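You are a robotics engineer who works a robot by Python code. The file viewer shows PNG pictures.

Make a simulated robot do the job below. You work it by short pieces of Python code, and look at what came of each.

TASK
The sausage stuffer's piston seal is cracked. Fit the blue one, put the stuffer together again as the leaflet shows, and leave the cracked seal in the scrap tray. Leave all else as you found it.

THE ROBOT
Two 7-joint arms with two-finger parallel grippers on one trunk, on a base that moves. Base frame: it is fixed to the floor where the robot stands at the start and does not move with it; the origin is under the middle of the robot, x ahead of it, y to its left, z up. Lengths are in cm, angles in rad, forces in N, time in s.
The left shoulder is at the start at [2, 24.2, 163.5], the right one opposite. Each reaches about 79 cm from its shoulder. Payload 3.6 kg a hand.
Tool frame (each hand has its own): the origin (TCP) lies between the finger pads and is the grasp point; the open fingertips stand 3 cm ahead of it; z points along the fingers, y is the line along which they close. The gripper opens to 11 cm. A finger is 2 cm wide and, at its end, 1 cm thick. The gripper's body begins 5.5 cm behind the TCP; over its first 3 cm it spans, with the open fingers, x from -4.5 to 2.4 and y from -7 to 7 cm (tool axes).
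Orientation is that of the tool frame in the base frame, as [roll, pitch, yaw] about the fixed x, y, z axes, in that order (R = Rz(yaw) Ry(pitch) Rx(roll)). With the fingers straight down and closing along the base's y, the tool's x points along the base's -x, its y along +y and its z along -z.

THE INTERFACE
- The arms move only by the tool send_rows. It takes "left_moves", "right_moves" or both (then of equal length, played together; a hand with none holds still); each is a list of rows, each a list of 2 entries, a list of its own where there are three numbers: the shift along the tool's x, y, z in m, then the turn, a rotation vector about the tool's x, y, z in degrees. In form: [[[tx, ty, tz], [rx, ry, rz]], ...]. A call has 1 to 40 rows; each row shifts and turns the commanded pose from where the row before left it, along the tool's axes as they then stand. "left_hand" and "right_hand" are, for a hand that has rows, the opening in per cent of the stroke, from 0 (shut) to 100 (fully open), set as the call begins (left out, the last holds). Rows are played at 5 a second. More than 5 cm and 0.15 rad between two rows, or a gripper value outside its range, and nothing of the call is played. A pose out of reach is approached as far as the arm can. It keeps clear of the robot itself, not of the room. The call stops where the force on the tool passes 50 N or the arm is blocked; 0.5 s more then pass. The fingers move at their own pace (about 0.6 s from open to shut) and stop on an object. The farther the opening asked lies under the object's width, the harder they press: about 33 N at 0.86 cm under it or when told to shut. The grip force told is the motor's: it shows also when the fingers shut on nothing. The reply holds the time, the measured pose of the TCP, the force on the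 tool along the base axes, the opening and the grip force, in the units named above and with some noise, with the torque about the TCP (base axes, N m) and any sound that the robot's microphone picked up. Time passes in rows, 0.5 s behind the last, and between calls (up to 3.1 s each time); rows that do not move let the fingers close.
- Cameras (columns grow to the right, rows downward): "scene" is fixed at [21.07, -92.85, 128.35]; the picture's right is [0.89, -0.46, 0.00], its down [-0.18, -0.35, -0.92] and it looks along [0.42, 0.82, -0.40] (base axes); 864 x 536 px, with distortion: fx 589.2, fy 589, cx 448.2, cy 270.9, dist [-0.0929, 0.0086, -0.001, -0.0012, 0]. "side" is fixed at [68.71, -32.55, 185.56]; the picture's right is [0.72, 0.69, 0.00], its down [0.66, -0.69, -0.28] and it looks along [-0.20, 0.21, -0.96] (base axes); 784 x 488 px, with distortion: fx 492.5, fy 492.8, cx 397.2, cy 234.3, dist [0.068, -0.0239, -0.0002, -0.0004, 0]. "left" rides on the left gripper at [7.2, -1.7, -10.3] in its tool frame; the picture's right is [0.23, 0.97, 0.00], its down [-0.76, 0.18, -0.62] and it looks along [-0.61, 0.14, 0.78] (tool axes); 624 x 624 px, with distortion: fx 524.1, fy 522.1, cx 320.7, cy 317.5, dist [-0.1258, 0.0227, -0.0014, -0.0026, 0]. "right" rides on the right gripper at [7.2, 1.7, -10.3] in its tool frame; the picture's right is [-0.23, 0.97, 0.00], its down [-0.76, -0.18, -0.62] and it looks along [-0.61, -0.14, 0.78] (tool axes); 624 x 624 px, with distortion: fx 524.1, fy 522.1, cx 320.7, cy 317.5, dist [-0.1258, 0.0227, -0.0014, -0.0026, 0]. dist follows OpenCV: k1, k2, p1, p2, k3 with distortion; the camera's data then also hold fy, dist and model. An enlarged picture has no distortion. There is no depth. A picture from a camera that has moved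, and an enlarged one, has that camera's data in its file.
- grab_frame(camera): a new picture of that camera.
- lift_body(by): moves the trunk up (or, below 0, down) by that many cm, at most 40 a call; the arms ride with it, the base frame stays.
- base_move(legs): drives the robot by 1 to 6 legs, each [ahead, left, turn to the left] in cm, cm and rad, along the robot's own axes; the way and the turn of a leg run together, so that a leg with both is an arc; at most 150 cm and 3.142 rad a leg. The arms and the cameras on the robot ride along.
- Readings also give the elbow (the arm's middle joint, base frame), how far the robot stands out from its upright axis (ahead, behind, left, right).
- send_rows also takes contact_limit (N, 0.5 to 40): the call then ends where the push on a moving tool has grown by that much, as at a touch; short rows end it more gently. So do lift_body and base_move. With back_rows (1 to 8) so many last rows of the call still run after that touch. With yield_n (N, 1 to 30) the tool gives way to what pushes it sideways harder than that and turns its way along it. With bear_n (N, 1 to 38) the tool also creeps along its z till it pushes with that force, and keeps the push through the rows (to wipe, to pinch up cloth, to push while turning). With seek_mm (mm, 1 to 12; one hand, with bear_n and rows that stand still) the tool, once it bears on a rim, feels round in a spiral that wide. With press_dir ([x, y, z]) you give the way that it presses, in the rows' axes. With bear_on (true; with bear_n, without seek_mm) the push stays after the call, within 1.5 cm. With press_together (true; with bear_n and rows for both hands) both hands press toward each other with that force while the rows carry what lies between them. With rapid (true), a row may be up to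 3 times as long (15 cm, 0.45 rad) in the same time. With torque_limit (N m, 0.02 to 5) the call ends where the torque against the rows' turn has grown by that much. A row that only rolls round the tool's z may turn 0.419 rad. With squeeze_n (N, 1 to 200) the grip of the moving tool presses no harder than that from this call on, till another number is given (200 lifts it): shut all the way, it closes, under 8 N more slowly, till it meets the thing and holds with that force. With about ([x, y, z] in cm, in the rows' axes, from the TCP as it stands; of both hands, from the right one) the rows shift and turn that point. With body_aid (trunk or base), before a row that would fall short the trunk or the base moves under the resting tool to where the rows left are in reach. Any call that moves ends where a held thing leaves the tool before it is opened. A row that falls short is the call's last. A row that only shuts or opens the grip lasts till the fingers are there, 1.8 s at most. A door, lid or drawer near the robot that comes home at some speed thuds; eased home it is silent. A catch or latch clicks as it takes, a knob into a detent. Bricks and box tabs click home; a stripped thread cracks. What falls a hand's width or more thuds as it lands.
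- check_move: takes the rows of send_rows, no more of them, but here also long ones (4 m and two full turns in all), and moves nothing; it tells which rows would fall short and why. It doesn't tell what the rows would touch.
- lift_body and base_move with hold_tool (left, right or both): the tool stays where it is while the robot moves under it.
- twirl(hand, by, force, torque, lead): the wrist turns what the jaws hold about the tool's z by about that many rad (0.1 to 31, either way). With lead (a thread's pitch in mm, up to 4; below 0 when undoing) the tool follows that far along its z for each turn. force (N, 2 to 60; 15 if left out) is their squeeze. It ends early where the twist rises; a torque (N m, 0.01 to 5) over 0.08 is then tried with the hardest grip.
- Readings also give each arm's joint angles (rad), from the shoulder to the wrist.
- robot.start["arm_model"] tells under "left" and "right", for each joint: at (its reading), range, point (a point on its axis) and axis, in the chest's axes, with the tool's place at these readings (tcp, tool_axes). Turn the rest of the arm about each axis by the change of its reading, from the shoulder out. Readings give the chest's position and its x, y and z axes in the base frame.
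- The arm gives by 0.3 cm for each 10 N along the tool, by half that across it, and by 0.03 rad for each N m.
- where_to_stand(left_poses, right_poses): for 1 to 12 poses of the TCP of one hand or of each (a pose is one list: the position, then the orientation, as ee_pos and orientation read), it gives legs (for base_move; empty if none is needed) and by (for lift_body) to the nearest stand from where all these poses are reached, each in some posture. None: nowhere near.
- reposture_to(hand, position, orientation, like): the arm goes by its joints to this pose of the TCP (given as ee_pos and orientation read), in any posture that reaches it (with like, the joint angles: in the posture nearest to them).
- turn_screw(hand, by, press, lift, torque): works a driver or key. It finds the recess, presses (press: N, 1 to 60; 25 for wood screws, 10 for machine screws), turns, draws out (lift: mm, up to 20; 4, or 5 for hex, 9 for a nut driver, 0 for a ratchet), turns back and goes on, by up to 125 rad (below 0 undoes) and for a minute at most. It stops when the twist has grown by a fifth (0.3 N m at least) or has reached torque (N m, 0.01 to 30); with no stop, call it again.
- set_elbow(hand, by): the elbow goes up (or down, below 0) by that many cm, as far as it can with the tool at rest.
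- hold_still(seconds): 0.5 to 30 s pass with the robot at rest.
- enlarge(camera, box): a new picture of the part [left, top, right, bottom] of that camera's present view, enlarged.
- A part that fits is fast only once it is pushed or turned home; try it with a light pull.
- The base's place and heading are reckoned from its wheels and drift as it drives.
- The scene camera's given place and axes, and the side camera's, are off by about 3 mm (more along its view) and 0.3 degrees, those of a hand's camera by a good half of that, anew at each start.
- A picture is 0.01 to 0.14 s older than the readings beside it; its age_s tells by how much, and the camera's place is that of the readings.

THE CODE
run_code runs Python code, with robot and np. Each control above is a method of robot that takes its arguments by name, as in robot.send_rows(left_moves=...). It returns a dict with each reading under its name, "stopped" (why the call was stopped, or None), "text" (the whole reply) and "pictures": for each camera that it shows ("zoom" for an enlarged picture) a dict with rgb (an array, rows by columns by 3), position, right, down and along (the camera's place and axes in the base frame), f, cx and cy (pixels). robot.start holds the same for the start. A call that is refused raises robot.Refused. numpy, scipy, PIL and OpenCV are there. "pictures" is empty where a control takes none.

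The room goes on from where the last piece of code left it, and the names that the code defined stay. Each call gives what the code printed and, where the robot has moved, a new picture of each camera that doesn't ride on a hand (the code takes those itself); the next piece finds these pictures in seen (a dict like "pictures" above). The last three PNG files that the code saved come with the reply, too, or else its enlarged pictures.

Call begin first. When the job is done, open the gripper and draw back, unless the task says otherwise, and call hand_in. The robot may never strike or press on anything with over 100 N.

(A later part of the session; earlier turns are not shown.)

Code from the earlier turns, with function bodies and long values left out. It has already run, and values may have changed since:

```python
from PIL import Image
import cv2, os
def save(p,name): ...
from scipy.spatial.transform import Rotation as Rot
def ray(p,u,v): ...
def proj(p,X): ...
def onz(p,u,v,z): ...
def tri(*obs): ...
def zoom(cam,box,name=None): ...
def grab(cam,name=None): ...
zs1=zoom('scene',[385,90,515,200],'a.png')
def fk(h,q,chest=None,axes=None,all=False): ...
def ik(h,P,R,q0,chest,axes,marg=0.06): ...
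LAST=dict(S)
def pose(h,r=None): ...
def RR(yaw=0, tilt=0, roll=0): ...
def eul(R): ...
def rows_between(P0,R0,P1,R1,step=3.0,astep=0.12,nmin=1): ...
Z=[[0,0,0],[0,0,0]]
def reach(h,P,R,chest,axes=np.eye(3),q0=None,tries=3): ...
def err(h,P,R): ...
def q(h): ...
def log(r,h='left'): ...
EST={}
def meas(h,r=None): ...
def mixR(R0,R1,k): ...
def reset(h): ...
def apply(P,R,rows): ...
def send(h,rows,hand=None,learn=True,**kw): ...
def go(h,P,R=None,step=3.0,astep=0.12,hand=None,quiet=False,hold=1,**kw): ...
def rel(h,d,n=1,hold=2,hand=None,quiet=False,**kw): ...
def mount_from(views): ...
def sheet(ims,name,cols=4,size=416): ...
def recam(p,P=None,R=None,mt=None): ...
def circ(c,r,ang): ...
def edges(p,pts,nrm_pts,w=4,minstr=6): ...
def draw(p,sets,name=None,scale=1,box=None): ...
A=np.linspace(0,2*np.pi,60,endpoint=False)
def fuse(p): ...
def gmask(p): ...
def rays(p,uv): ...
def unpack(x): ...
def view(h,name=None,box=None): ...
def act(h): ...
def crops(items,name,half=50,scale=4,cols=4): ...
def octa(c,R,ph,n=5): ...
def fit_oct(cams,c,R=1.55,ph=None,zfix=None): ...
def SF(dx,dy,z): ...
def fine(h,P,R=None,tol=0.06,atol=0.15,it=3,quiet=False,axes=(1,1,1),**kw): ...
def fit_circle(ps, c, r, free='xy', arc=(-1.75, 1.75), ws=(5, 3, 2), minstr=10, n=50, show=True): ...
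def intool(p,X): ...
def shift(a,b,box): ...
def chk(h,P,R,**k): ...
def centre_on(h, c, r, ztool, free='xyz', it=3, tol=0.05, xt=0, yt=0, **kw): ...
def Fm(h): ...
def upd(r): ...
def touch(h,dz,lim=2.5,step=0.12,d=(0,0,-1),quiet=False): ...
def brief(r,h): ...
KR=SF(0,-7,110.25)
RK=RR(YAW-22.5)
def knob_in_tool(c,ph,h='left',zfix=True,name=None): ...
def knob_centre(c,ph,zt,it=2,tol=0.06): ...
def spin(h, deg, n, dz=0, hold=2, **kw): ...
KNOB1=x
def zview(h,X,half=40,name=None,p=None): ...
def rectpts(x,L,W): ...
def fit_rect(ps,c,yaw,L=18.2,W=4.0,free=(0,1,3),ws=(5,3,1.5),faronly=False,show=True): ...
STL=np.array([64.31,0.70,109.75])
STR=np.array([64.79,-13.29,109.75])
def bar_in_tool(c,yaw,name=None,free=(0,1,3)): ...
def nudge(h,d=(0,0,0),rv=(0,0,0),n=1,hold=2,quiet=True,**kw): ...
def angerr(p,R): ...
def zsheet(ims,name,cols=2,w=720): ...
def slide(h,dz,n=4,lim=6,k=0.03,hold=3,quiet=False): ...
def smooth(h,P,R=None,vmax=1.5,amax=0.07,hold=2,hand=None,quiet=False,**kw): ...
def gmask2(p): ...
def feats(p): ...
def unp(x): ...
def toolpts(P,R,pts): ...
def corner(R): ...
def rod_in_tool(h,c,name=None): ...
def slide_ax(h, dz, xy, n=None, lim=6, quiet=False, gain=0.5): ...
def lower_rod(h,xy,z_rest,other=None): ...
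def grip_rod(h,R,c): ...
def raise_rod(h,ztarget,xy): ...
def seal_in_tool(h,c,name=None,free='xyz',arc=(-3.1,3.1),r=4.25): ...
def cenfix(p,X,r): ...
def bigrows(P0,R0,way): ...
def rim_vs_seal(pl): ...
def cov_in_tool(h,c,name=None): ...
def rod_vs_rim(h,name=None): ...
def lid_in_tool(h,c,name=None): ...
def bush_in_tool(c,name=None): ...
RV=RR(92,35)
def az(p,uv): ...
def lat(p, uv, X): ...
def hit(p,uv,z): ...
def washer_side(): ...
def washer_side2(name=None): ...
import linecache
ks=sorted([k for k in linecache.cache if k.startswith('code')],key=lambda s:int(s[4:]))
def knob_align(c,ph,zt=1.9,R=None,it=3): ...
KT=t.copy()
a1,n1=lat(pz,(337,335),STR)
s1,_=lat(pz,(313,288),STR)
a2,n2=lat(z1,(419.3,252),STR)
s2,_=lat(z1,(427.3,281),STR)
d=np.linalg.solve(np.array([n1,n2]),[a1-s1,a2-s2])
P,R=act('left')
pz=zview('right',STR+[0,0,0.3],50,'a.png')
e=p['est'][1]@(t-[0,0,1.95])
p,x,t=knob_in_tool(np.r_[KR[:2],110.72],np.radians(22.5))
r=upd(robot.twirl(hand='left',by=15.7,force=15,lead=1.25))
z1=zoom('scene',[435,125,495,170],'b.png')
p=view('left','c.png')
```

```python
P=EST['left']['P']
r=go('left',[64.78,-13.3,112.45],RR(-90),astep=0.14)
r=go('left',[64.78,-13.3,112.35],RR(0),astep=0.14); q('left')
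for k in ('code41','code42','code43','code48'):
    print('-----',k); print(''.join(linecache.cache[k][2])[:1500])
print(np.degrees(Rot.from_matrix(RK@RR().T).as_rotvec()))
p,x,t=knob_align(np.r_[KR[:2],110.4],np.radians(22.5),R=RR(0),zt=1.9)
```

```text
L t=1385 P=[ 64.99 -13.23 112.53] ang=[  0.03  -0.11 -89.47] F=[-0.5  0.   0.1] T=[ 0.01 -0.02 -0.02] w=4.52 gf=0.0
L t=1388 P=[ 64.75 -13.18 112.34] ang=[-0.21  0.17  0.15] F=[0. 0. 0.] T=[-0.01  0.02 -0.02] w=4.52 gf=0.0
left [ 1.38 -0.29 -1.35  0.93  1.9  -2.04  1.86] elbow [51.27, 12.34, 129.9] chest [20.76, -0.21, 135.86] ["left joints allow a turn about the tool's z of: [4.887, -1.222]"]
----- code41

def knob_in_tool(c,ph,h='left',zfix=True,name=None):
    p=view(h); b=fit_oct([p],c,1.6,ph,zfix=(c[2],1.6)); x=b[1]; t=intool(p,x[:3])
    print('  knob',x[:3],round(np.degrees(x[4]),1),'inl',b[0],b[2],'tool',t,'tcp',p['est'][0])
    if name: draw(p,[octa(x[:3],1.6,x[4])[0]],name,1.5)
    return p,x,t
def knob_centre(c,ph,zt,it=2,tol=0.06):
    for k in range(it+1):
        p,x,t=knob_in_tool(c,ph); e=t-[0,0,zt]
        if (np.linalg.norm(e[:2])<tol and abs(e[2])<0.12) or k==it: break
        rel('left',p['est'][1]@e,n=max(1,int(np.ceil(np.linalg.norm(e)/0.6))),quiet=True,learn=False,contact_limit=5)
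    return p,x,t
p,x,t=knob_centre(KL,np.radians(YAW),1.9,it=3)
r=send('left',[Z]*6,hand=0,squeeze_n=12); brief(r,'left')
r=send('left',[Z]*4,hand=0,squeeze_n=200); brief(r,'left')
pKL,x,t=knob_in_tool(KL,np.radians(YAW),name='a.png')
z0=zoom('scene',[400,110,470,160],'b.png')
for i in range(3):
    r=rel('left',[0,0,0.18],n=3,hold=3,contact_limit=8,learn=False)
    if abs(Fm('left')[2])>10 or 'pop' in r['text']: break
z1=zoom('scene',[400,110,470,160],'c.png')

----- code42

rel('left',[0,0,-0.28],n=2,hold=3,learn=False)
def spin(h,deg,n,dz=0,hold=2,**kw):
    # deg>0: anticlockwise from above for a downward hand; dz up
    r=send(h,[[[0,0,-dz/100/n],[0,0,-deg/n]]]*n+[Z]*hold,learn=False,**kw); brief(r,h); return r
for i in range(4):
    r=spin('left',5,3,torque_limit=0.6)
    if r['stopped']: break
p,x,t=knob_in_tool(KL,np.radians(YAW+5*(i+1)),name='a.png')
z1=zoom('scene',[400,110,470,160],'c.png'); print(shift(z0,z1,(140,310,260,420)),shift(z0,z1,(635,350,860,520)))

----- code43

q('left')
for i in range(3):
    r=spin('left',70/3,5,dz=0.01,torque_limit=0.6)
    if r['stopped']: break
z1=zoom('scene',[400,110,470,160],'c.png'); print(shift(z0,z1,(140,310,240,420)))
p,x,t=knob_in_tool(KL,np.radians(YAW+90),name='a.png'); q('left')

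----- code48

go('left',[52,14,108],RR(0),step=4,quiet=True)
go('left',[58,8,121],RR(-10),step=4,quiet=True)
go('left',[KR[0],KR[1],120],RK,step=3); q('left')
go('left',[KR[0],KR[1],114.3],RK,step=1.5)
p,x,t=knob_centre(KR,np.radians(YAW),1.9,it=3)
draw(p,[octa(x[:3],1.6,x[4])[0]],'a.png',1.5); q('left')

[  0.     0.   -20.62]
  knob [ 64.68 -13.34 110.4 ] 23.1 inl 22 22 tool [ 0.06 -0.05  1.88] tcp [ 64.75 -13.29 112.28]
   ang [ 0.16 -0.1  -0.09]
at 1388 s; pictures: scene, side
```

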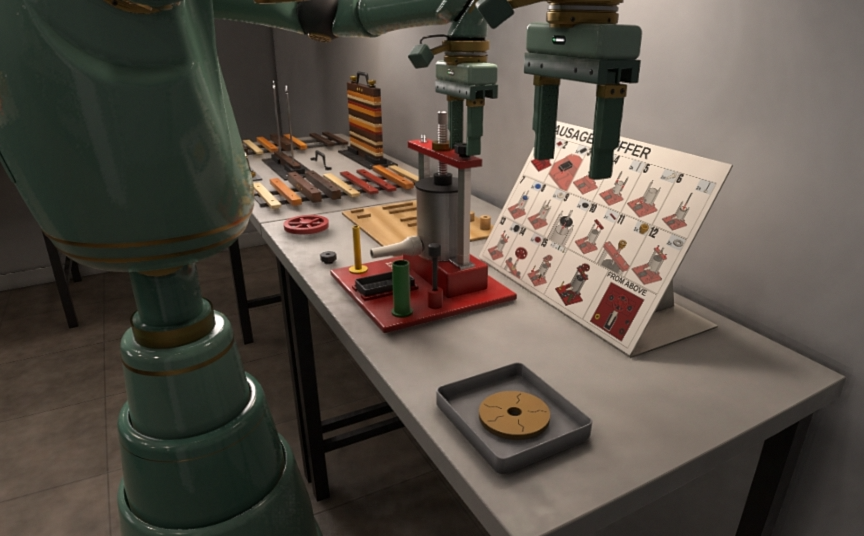

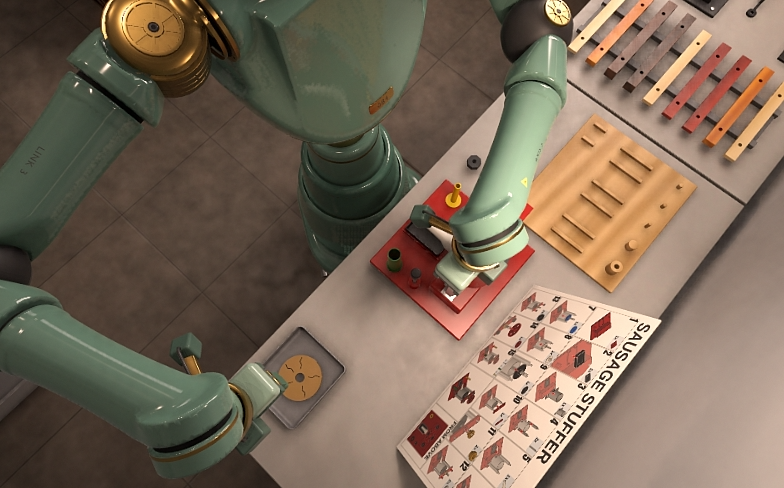

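```python
def grip_knob():
    r=send('left',[Z]*6,hand=0,squeeze_n=12)
    r=send('left',[Z]*4,hand=0,squeeze_n=200); brief(r,'left'); return r
def Tz(): return LAST['left_wrist_torque'][2]
grip_knob(); tot=0
for i in range(6):
    r=spin('left',-30,8,dz=-0.01,hold=2,torque_limit=0.12); tot+=30
    if r['stopped'] or abs(Tz())>0.12: break
print(tot)
z1=zoom('scene',[435,125,495,170],'b.png')
```

```text
L t=1391 P=[ 64.72 -13.2  112.29] ang=[-0.09  0.34  0.15] F=[-2.07  1.58 -0.28] T=[-0.02  0.03  0.01] w=2.88 gf=32.2
L t=1393 P=[ 64.73 -13.21 112.13] ang=[ -0.03   0.34 -29.89] F=[-2.02  2.86 -0.05] T=[ 0.03 -0.04  0.02] w=2.88 gf=32.3
L t=1396 P=[ 64.75 -13.19 112.12] ang=[ -0.03   0.29 -59.91] F=[-2.05  2.92  0.55] T=[ 0.01 -0.08  0.01] w=2.88 gf=32.1
L t=1398 P=[ 64.77 -13.18 112.11] ang=[ -0.09   0.23 -90.05] F=[ 0.99  1.37 -0.18] T=[ 0.21 -0.13  0.05] w=2.88 gf=32.0
L t=1400 P=[ 64.68 -13.25 112.21] ang=[  -0.03    0.17 -120.13] F=[3.58 4.34 0.46] T=[ 0.25 -0.13  0.03] w=2.88 gf=32.7
L t=1404 P=[ 64.7  -13.25 112.21] ang=[   0.09    0.   -149.81] F=[ 0.94 -1.   -0.21] T=[ 0.17 -0.15  0.05] w=2.88 gf=32.0
L t=1406 P=[ 64.7  -13.26 112.2 ] ang=[   0.09    0.11 -164.82] F=[ 4.3 -2.2 -0.7] T=[ 0.03  0.03 -0.06] w=2.88 gf=31.2 STOP stopped in row 5 (left hand): the torque grew by the amount asked; the comm
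180
at 1406 s; pictures: scene, side, b.png
```

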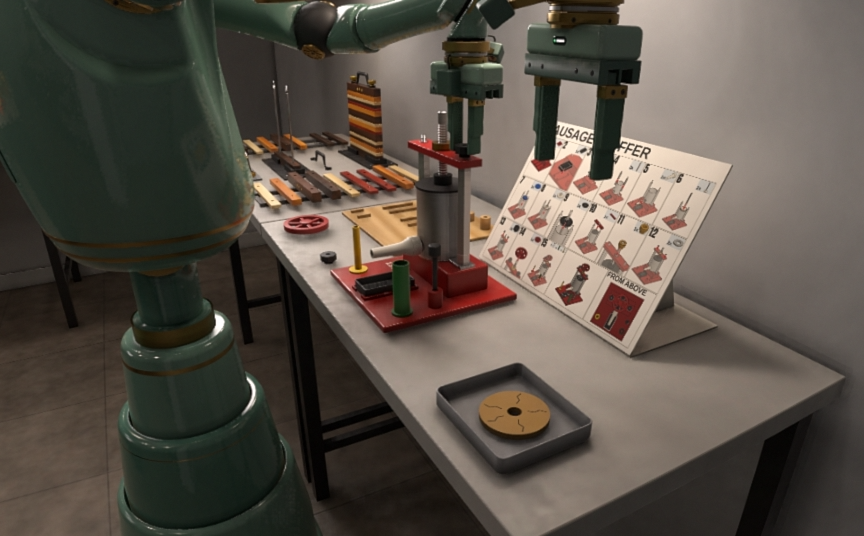

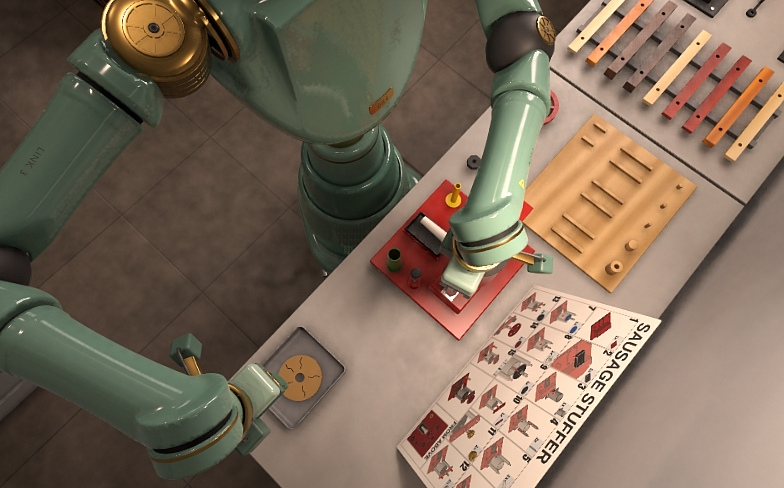

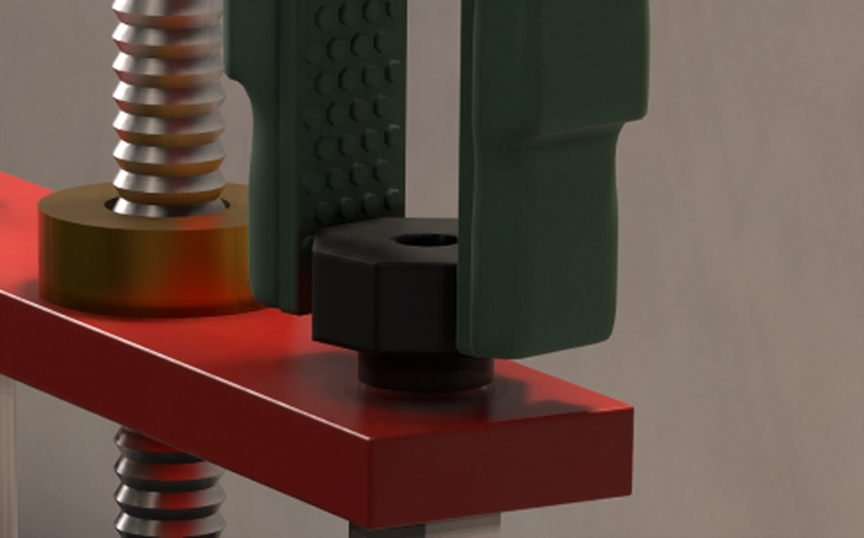

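```python
def Tmean(n=3):
    T=[]
    for i in range(n):
        r=upd(robot.hold_still(seconds=0.5)); T.append(r['left_wrist_torque'])
    return np.mean(T,0)
r=send('left',[Z]*4,hand=42); reset('left')
yaw0=-164.8+135
r=go('left',[64.74,-13.27,112.2],RR(-97),astep=0.14,quiet=True)
r=go('left',[64.74,-13.27,112.2],RR(yaw0),astep=0.14)
def knob_align2(c,yaw,zt=1.9,it=3):
    R=RR(yaw)
    for k in range(it+1):
        p,x,t=knob_in_tool(c,np.radians(22.5+yaw)); e=p['est'][1]@(t-[0,0,zt]); a=angerr(p,R)
        dph=(np.degrees(x[4])-22.5-yaw+22.5)%45-22.5; a[2]+=dph; print('   ang',a)
        assert np.linalg.norm(e)<0.9 and abs(a[2])<8
        if (np.linalg.norm(e[:2])<0.08 and abs(e[2])<0.15 and abs(a[2])<1) or k==it: break
        nudge('left',e*0.7,a*(np.abs(a)>0.25)*0.8,n=2,contact_limit=4)
    return p,x,t
p,x,t=knob_align2(np.r_[KR[:2],110.33],yaw0)
grip_knob(); print(Tmean())
for i in range(10):
    r=spin('left',-4,2,dz=-0.0014,hold=1,torque_limit=0.3); T=Tmean(2); print('    Tz',T[2])
    if r['stopped'] or abs(T[2])>0.2: break
```

```text
L t=1412 P=[ 64.75 -13.45 112.37] ang=[ -0.03  -0.06 -29.71] F=[-0.7  0.6 -0.3] T=[ 0.   -0.01  0.03] w=4.57 gf=0.1
  knob [ 64.78 -13.31 110.33] -6.8 inl 21 21 tool [0.06 0.15 1.97] tcp [ 64.76 -13.47 112.3 ]
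   ang [-0.    0.03  0.54]
  knob [ 64.72 -13.34 110.33] -7.3 inl 21 21 tool [ 0.1  -0.09  1.82] tcp [ 64.85 -13.31 112.15]
   ang [ 0.    0.03 -0.32]
  knob [ 64.7  -13.24 110.33] -7.2 inl 22 22 tool [ 0.02 -0.05  1.91] tcp [ 64.74 -13.2  112.24]
   ang [-0.04 -0.01 -0.23]
L t=1418 P=[ 64.71 -13.16 112.39] ang=[  0.03  -0.17 -29.54] F=[-1.51  1.61  1.34] T=[-0.01  0.01 -0.02] w=2.84 gf=31.7
[-0.02  0.02  0.01]
L t=1420 P=[ 64.71 -13.13 112.31] ang=[ -0.09  -0.34 -33.38] F=[2.3 1.3 1.8] T=[-0.01  0.    0.11] w=2.84 gf=31.4
    Tz 0.045
L t=1422 P=[ 64.72 -13.13 112.31] ang=[  0.09  -0.23 -37.16] F=[2.6 1.9 1. ] T=[-0.03  0.05  0.13] w=2.84 gf=31.7
    Tz 0.07
L t=1424 P=[ 64.72 -13.13 112.31] ang=[  0.09  -0.23 -41.12] F=[3.  3.  1.5] T=[-0.04  0.02  0.12] w=2.84 gf=31.3
    Tz 0.08499999999999999
L t=1425 P=[ 64.72 -13.12 112.31] ang=[  0.15  -0.17 -45.07] F=[2.8 3.6 0.6] T=[-0.05 -0.01  0.19] w=2.84 gf=31.9
    Tz 0.11499999999999999
L t=1427 P=[ 64.73 -13.12 112.31] ang=[  0.03  -0.23 -49.14] F=[ 3.1  1.8 -0.9] T=[-0.07  0.    0.15] w=2.84 gf=31.9
    Tz 0.045
L t=1429 P=[ 64.74 -13.11 112.31] ang=[ -0.03  -0.23 -53.32] F=[ 2.   2.  -0.3] T=[ 0.   -0.04  0.11] w=2.84 gf=31.9
    Tz 0.1
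L t=1431 P=[ 64.74 -13.11 112.31] ang=[  0.09  -0.23 -57.5 ] F=[2.9 2.5 1.5] T=[-0.04  0.03  0.1 ] w=2.84 gf=32.0
    Tz 0.09
L t=1433 P=[ 64.74 -13.11 112.31] ang=[  0.21  -0.17 -61.23] F=[6.  1.7 2.5] T=[-0.06  0.02  0.11] w=2.84 gf=31.7
    Tz 0.09
L t=1436 P=[ 64.75 -13.1  112.3 ] ang=[  0.09  -0.17 -65.35] F=[2.9 1.8 2.2] T=[-0.04  0.04  0.11] w=2.84 gf=31.8
    Tz 0.07
L t=1438 P=[ 64.76 -13.1  112.3 ] ang=[  0.09  -0.34 -69.53] F=[1.5 2.1 0. ] T=[-0.02  0.02  0.11] w=2.84 gf=32.0
    Tz 0.07
at 1439 s; pictures: scene, side
```

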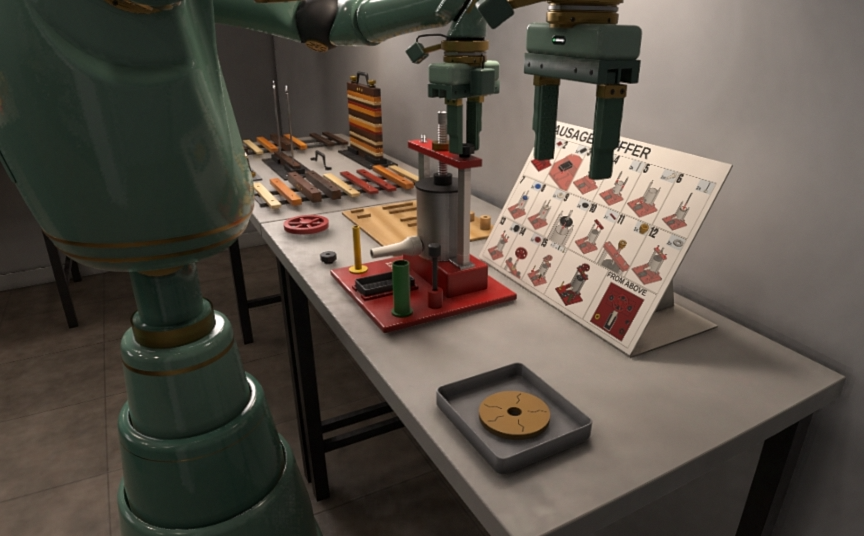

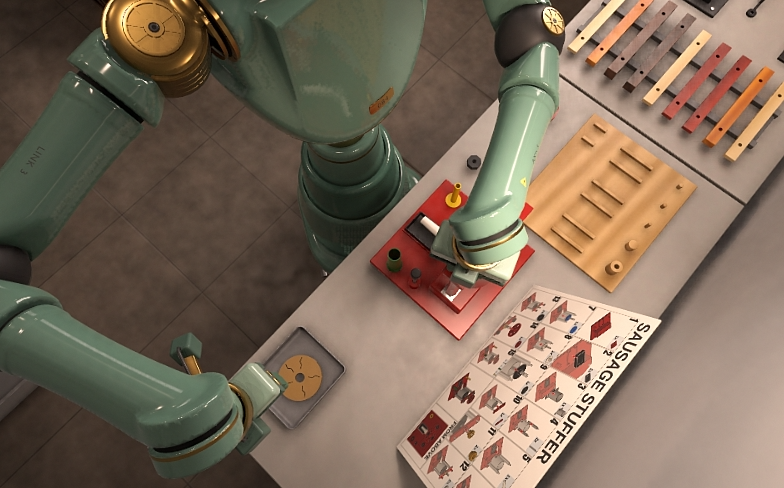

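```python
z0=zoom('scene',[435,125,495,170],'a.png')
for i in range(16):
    r=spin('left',-6,3,dz=-0.002,hold=0,torque_limit=0.25); T1=Tz(); T=Tmean(1); print('    Tz',T1,T[2])
    if r['stopped'] or abs(T1)>0.25 or abs(T[2])>0.2: break
z1=zoom('scene',[435,125,495,170],'b.png')
```

```text
L t=1440 P=[ 64.84 -13.25 112.34] ang=[  0.09  -0.11 -75.15] F=[ 3.4  1.1 -0.1] T=[-0.01 -0.01  0.16] w=2.84 gf=31.4
    Tz 0.16 0.12
L t=1442 P=[ 64.85 -13.26 112.34] ang=[  0.15  -0.23 -80.76] F=[2.3 3.4 2.2] T=[-0.05 -0.02  0.29] w=2.84 gf=31.5
    Tz 0.29 0.13
at 1442 s; pictures: scene, side, a.png, b.png
```

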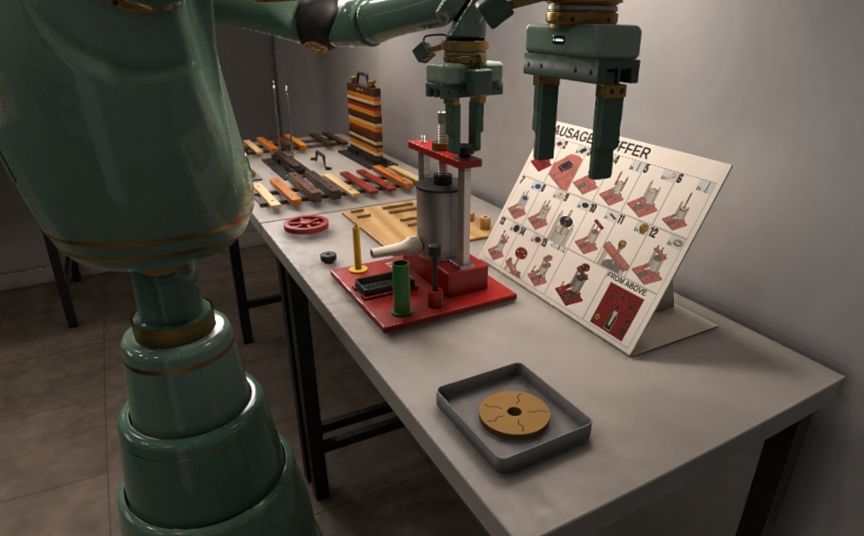

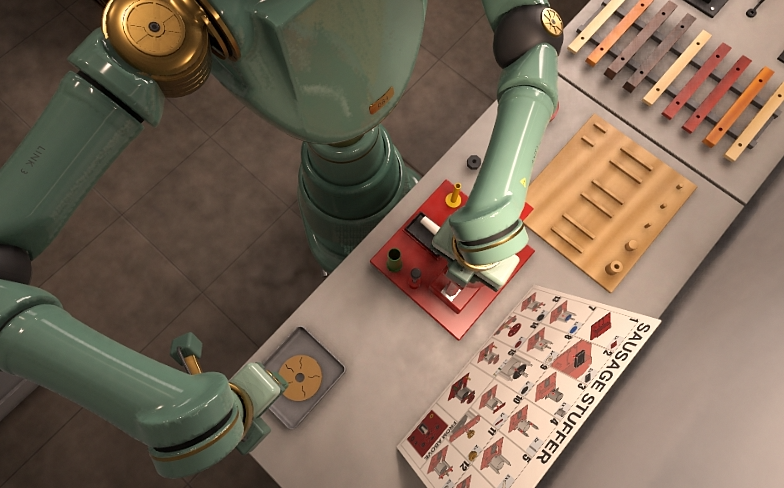

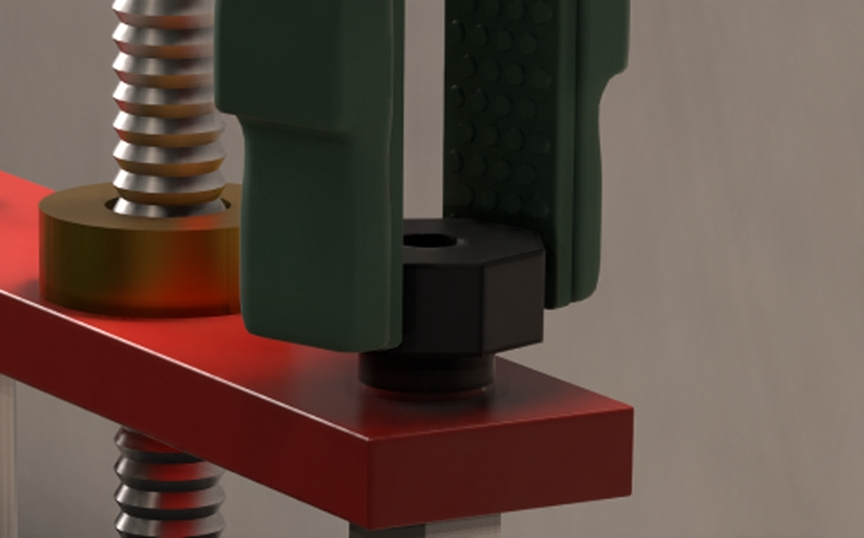

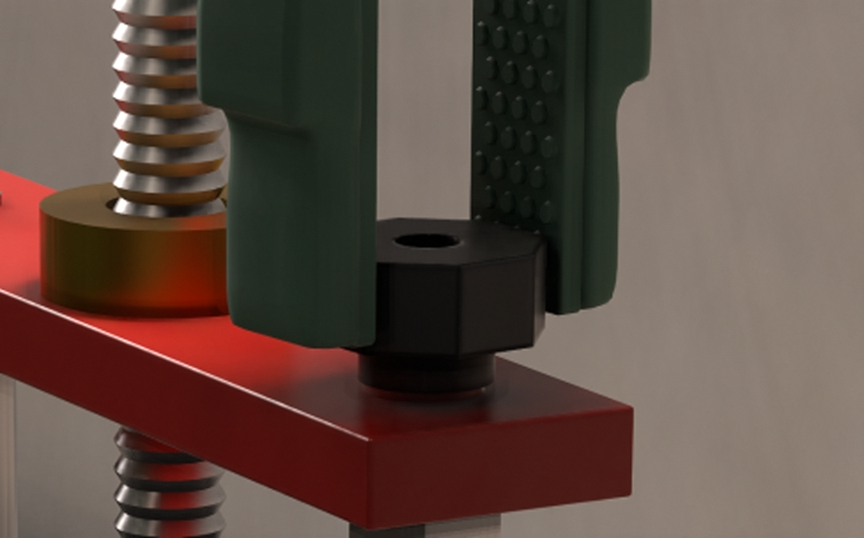

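```python
for i in range(6):
    r=spin('left',-3,2,dz=-0.001,hold=0,torque_limit=0.35); T1=Tz(); T=Tmean(1); print('    Tz',T1,T[2])
    if r['stopped'] or abs(T1)>0.36 or abs(T[2])>0.27: break
z1=zoom('scene',[435,125,495,170],'b.png')
p,x,t=knob_in_tool(np.r_[KR[:2],110.3],np.radians(22.5-90))
```

```text
L t=1443 P=[ 64.84 -13.25 112.34] ang=[  0.09  -0.23 -84.14] F=[5.3 2.1 2. ] T=[-0.04  0.03  0.23] w=2.84 gf=31.5
    Tz 0.23 0.15
L t=1444 P=[ 64.85 -13.25 112.34] ang=[  0.03  -0.17 -86.89] F=[5.6 1.4 3.7] T=[-0.03  0.08  0.25] w=2.84 gf=32.2
    Tz 0.25 0.13
L t=1445 P=[ 64.86 -13.26 112.34] ang=[  0.15  -0.17 -89.82] F=[2.1 3.2 2.2] T=[-0.05  0.04  0.32] w=2.84 gf=31.1
    Tz 0.32 0.15
L t=1446 P=[ 64.87 -13.26 112.34] ang=[ -0.02  -0.23 -92.97] F=[1.7 3.  0.9] T=[-0.02  0.03  0.26] w=2.84 gf=31.3
    Tz 0.26 0.1
L t=1447 P=[ 64.88 -13.26 112.34] ang=[ -0.03  -0.   -96.  ] F=[1.5 3.6 1.2] T=[-0.06  0.07  0.28] w=2.84 gf=31.8
    Tz 0.28 0.11
L t=1448 P=[ 64.88 -13.26 112.34] ang=[  0.03   0.06 -98.98] F=[ 1.9  3.1 -0.9] T=[-0.05 -0.02  0.29] w=2.84 gf=31.8
    Tz 0.29 0.1
  knob [ 64.78 -13.24 110.3 ] -77.0 inl 21 21 tool [-0.03 -0.03  1.96] tcp [ 64.81 -13.22 112.26]
at 1449 s; pictures: scene, side, b.png
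```

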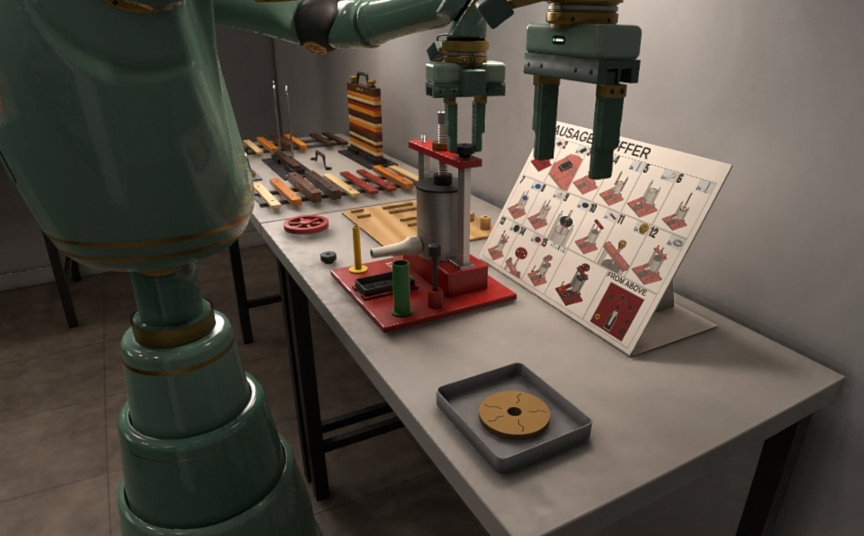

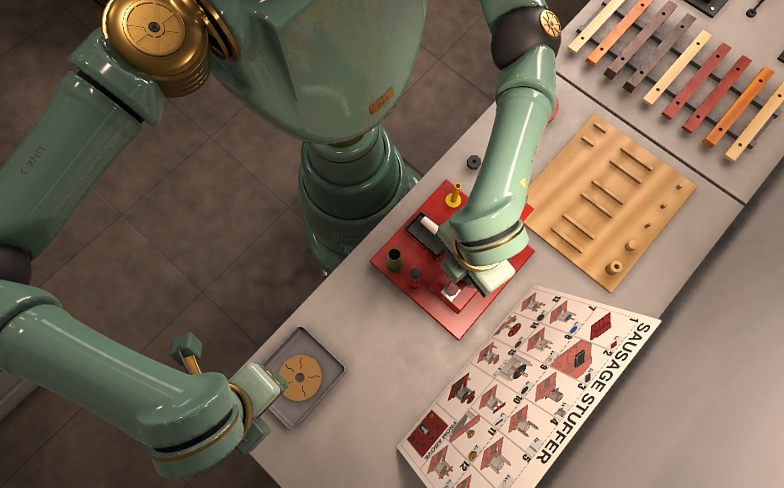

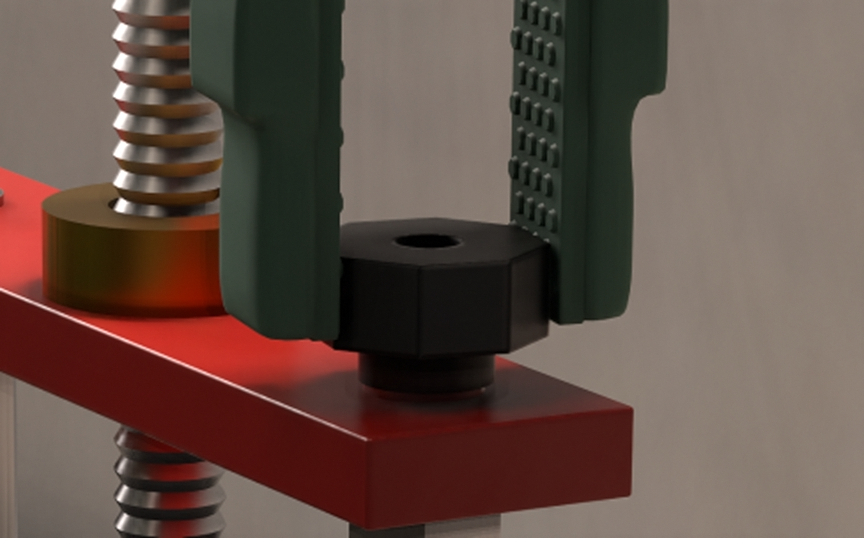

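```python
r=send('left',[Z]*4,hand=42); reset('left'); brief(r,'left')
r=rel('left',[0,0,3],n=4,contact_limit=4,learn=False)
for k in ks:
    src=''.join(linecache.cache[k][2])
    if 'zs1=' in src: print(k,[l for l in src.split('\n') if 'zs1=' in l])
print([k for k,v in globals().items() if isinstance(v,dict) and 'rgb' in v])
print(zs1['f'],zs1['cx'],zs1['cy'],zs1['rgb'].shape)
save(zs1,'a.png')
```

```text
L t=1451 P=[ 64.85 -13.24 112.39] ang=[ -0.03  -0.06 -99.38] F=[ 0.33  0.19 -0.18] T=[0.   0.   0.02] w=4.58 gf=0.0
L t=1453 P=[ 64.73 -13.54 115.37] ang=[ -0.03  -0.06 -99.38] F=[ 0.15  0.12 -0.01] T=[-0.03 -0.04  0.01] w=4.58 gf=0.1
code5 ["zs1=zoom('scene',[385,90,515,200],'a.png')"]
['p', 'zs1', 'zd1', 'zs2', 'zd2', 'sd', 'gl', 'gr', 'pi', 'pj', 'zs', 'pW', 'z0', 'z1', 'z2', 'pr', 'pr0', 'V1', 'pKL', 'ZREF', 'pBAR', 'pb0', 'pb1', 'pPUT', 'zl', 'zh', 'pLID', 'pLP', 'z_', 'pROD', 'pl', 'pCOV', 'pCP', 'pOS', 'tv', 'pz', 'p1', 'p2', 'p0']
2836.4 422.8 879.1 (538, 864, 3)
at 1453 s; pictures: scene, side, a.png
```

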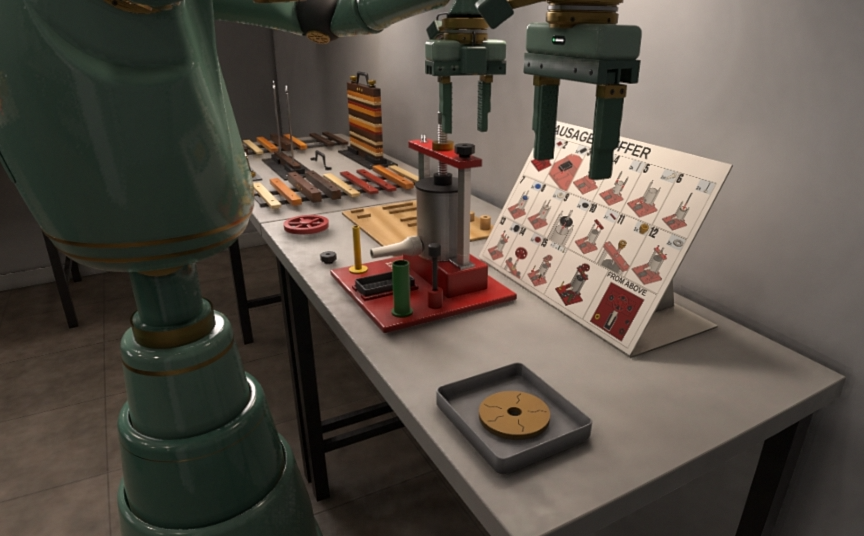

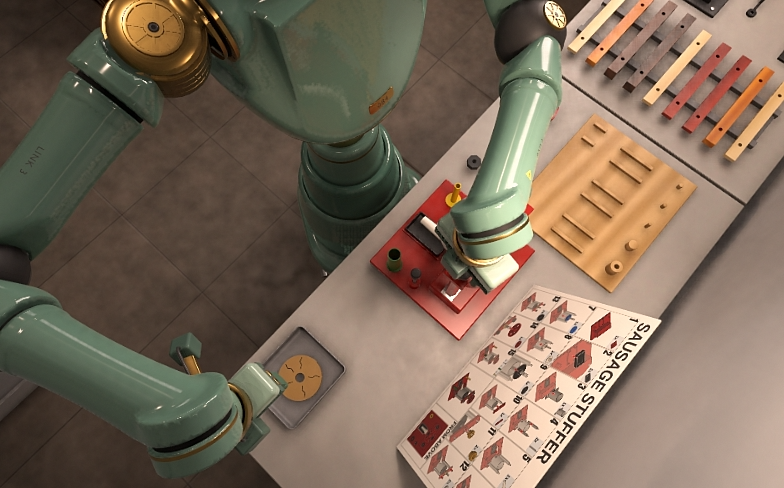

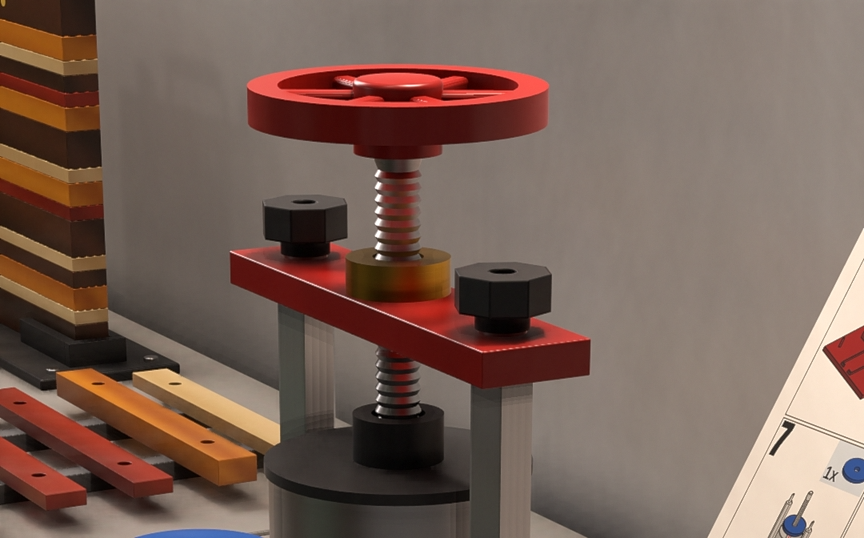

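```python
def avgzoom(cam,box,n=4):
    ps=[zoom(cam,box) for i in range(n)]; p=dict(ps[0]); p['rgb']=np.mean([np.asarray(x['rgb']).astype(float) for x in ps],0).astype(np.uint8); return p
zn=avgzoom('scene',[385,90,515,200],2); print(zn['f'],zn['cx'],zn['cy'])
def crop(p,b,s=5,g=1.8):
    im=np.asarray(p['rgb'])[b[1]:b[3],b[0]:b[2]].astype(float); im=255*(im/255)**(1/g)
    return cv2.resize(im.astype(np.uint8),None,fx=s,fy=s,interpolation=cv2.INTER_CUBIC)
b=(445,250,600,395)
Image.fromarray(np.hstack([crop(zs1,b,4),crop(zn,b,4)])).save('a.png')
print('hole',shift(zs1,zn,(484,264,524,279)),'bar right corner',shift(zs1,zn,(560,330,600,385)),'bar left',shift(zs1,zn,(222,255,250,295)),'pillar',shift(zs1,zn,(460,400,540,500)),'bg',shift(zs1,zn,(50,360,260,490)))
def hole_c(p,b):
    g=np.asarray(p['rgb']).astype(float).mean(2)[b[1]:b[3],b[0]:b[2]]; w=np.clip(np.median(g)-6-g,0,None); yy,xx=np.mgrid[b[1]:b[3],b[0]:b[2]]
    return (w*xx).sum()/w.sum(),(w*yy).sum()/w.sum()
print(hole_c(zs1,(484,265,524,278)),hole_c(zn,(484,265,524,278)))
```

```text
2836.4 422.8 879.1
hole (array([0.07, 0.41], dtype=float32), 0.914) bar right corner (array([-3.57, -0.08], dtype=float32), 0.952) bar left (array([ 0.25, -0.16], dtype=float32), 0.993) pillar (array([-0.33,  1.46], dtype=float32), 0.991) bg (array([-0.01,  0.  ], dtype=float32), 1.0)
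(np.float64(502.30734680782814), np.float64(270.9537100692058)) (np.float64(502.41347905282333), np.float64(271.26874036710103))
at 1453 s; pictures: a.png
```

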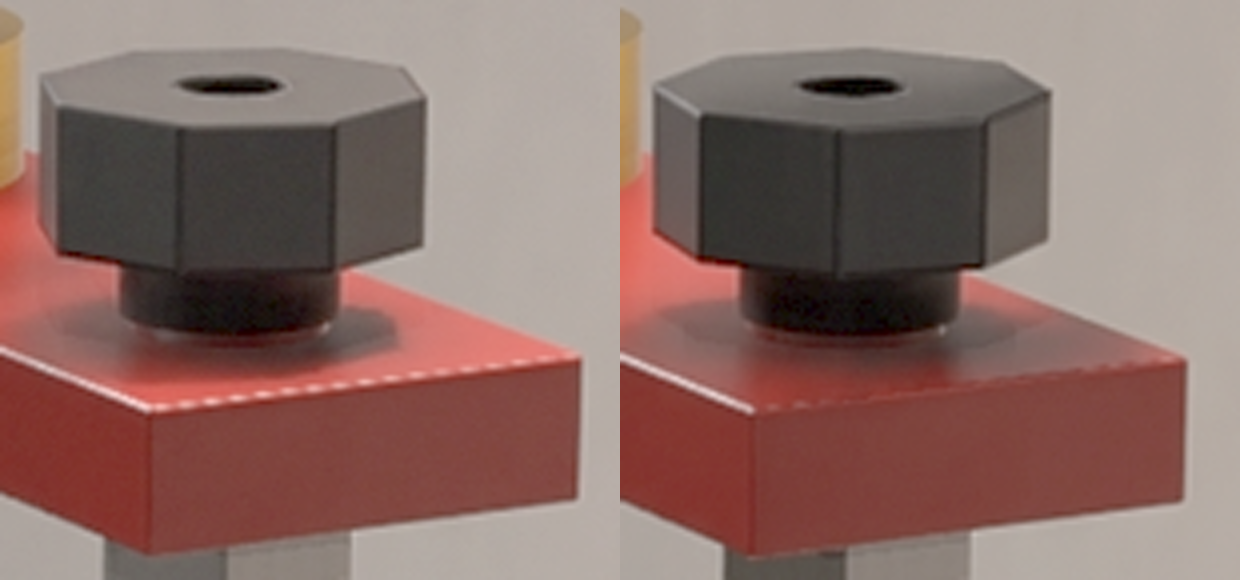

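```python
r=go('left',[64.75,-13.3,121],RR(-90),step=2.5)
r=go('left',[58,10,121],RR(0),step=2.5)
r=go('left',[49,13,102],RR(0),step=2.5)
r=go('left',[48.86,12.84,90.5],RR(0),step=2); q('left')
p,x,t=knob_in_tool(KNOB1[:3],KNOB1[4])
assert np.linalg.norm(x[:2]-KNOB1[:2])<0.5
r=smooth('left',[x[0],x[1],87.8],RR(0),vmax=0.8,contact_limit=4)
p,x,t=knob_align2(KNOB1[:3],0)
draw(p,[octa(x[:3],1.6,x[4])[0]],'a.png',1.5)
```

```text
L t=1454 P=[ 64.56 -13.45 120.93] ang=[  0.09  -0.11 -90.33] F=[ 0.2 -0.1  0.1] T=[ 0.03 -0.01  0.  ] w=4.58 gf=0.1
L t=1457 P=[ 58.08  10.16 120.81] ang=[ 0.03  0.06 -0.03] F=[-0.2 -0.6  0.4] T=[ 0.01 -0.01 -0.01] w=4.58 gf=0.1
L t=1460 P=[ 48.95  13.01 101.81] ang=[ 0.03  0.06 -0.15] F=[ 0.3  1.  -0.6] T=[0.   0.01 0.  ] w=4.58 gf=0.0
L t=1461 P=[48.72 12.9  90.68] ang=[ 0.15  0.17 -0.15] F=[ 0.2 -0.3 -0.4] T=[ 0.01  0.02 -0.01] w=4.58 gf=0.1
left [ 0.94  0.63 -1.72  1.96  1.31 -1.57  1.93] elbow [43.89, 40.3, 118.65] chest [20.86, -0.07, 135.65] ["left joints allow a turn about the tool's z of: [5.236, -1.047]"]
  knob [48.96 12.78 85.8 ] 22.2 inl 22 22 tool [-0.26 -0.15  4.78] tcp [48.71 12.93 90.58]
L t=1463 P=[48.77 12.75 87.84] ang=[ 0.03  0.06 -0.15] F=[-0.76  0.08 -0.15] T=[-0.02 -0.03  0.  ] w=4.58 gf=0.0
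  knob [48.92 12.78 85.8 ] 22.6 inl 22 22 tool [-0.11  0.09  2.03] tcp [48.81 12.69 87.83]
   ang [-0.   -0.07  0.22]
  knob [48.92 12.81 85.8 ] 22.4 inl 22 22 tool [ 0.08 -0.07  1.87] tcp [49.01 12.87 87.66]
   ang [-0.02 -0.09  0.08]
  knob [48.87 12.81 85.8 ] 22.5 inl 22 22 tool [-0.   -0.02  1.9 ] tcp [48.87 12.83 87.7 ]
   ang [-0.02 -0.1   0.14]
at 1465 s; pictures: scene, side, a.png
```

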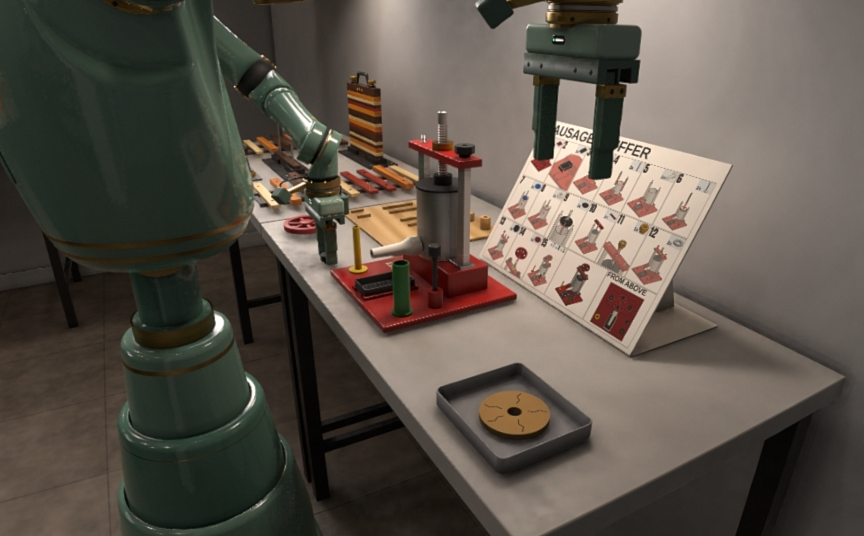

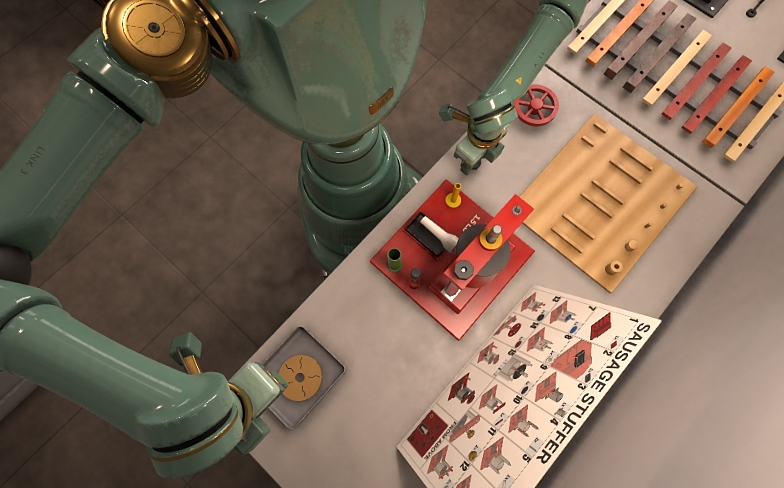

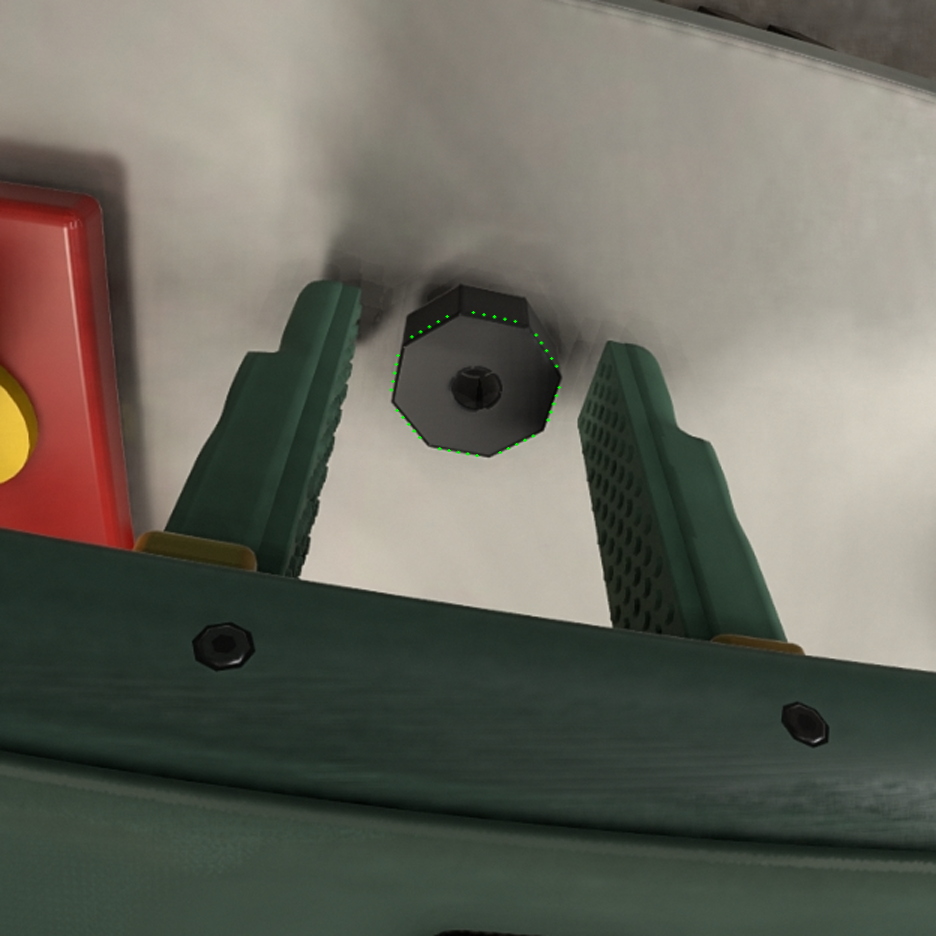

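```python
r=send('left',[Z]*7,hand=0,squeeze_n=10); brief(r,'left')
r=send('left',[Z]*3,hand=0,squeeze_n=200); brief(r,'left')
p,x,t=knob_in_tool(x[:3],x[4]); KT=t.copy()
r=rel('left',[0,0,3],n=4,contact_limit=6,learn=False)
r=go('left',[49,13,102],RR(0),step=2.5)
r=go('left',[58,10,120],RR(0),step=2.5)
r=go('left',[64.28,0.75,120],RR(0),step=2.5)
r=smooth('left',[64.28,0.75,114.2],RR(0),vmax=1,contact_limit=4); q('left')
P,R=act('left'); p,x,t=knob_in_tool(P+R@KT,np.radians(22.5),name='c.png'); print(angerr(p,RR(0)))
pz=zview('left',STL+[0,0,-0.8],52); draw(pz,[circ(STL-[0,0,1.24],0.8,A[::2]),circ(STL-[0,0,1.24],0.4,A[::3]),circ([STR[0],STR[1],110.25],0.4,A[::3])],'a.png',1.3)
z1=zoom('scene',[395,115,455,160],'b.png')
```

```text
L t=1468 P=[48.74 12.78 87.7 ] ang=[ 0.15  0.17 -0.15] F=[ 0.12 -0.1   0.33] T=[-0.02  0.   -0.03] w=2.95 gf=9.7
L t=1469 P=[48.77 12.78 87.7 ] ang=[-0.03 -0.06 -0.15] F=[-0.03  0.12  0.69] T=[ 0.    0.02 -0.02] w=2.91 gf=31.4
  knob [48.79 12.76 85.8 ] 22.3 inl 22 22 tool [ 0.   -0.05  1.88] tcp [48.79 12.81 87.68]
L t=1470 P=[48.99 12.85 90.73] ang=[-0.09 -0.17 -0.21] F=[-0.18 -0.51  0.32] T=[-0.03  0.   -0.02] w=2.91 gf=31.4
L t=1472 P=[ 49.12  13.24 101.9 ] ang=[-0.09 -0.17 -0.21] F=[-0.1  0.5 -1.4] T=[ 0.01  0.02 -0.01] w=2.91 gf=32.0
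L t=1474 P=[ 58.11   9.9  119.92] ang=[-0.09 -0.06 -0.21] F=[-0.3 -0.1 -0.2] T=[ 0.   -0.02  0.  ] w=2.91 gf=31.5
L t=1476 P=[ 64.3    0.75 119.98] ang=[0.09 0.11 0.32] F=[-0.3  0.  -0.5] T=[ 0.04 -0.01 -0.02] w=2.91 gf=31.8
L t=1480 P=[ 64.34   0.59 114.21] ang=[0.09 0.11 0.21] F=[0.04 0.14 0.05] T=[ 0.05 -0.04 -0.03] w=2.91 gf=31.7
left [ 1.5   0.21 -1.52  1.51  2.1  -1.95  1.94] elbow [53.82, 27.4, 132.76] chest [20.77, -0.09, 135.97] ["left joints allow a turn about the tool's z of: [5.411, -1.745]"]
  knob [ 64.31   0.54 112.33] 22.5 inl 21 21 tool [ 0.   -0.05  1.88] tcp [ 64.31   0.59 114.21]
[-0.1  -0.07 -0.23]
at 1480 s; pictures: scene, side, c.png, a.png, b.png
```

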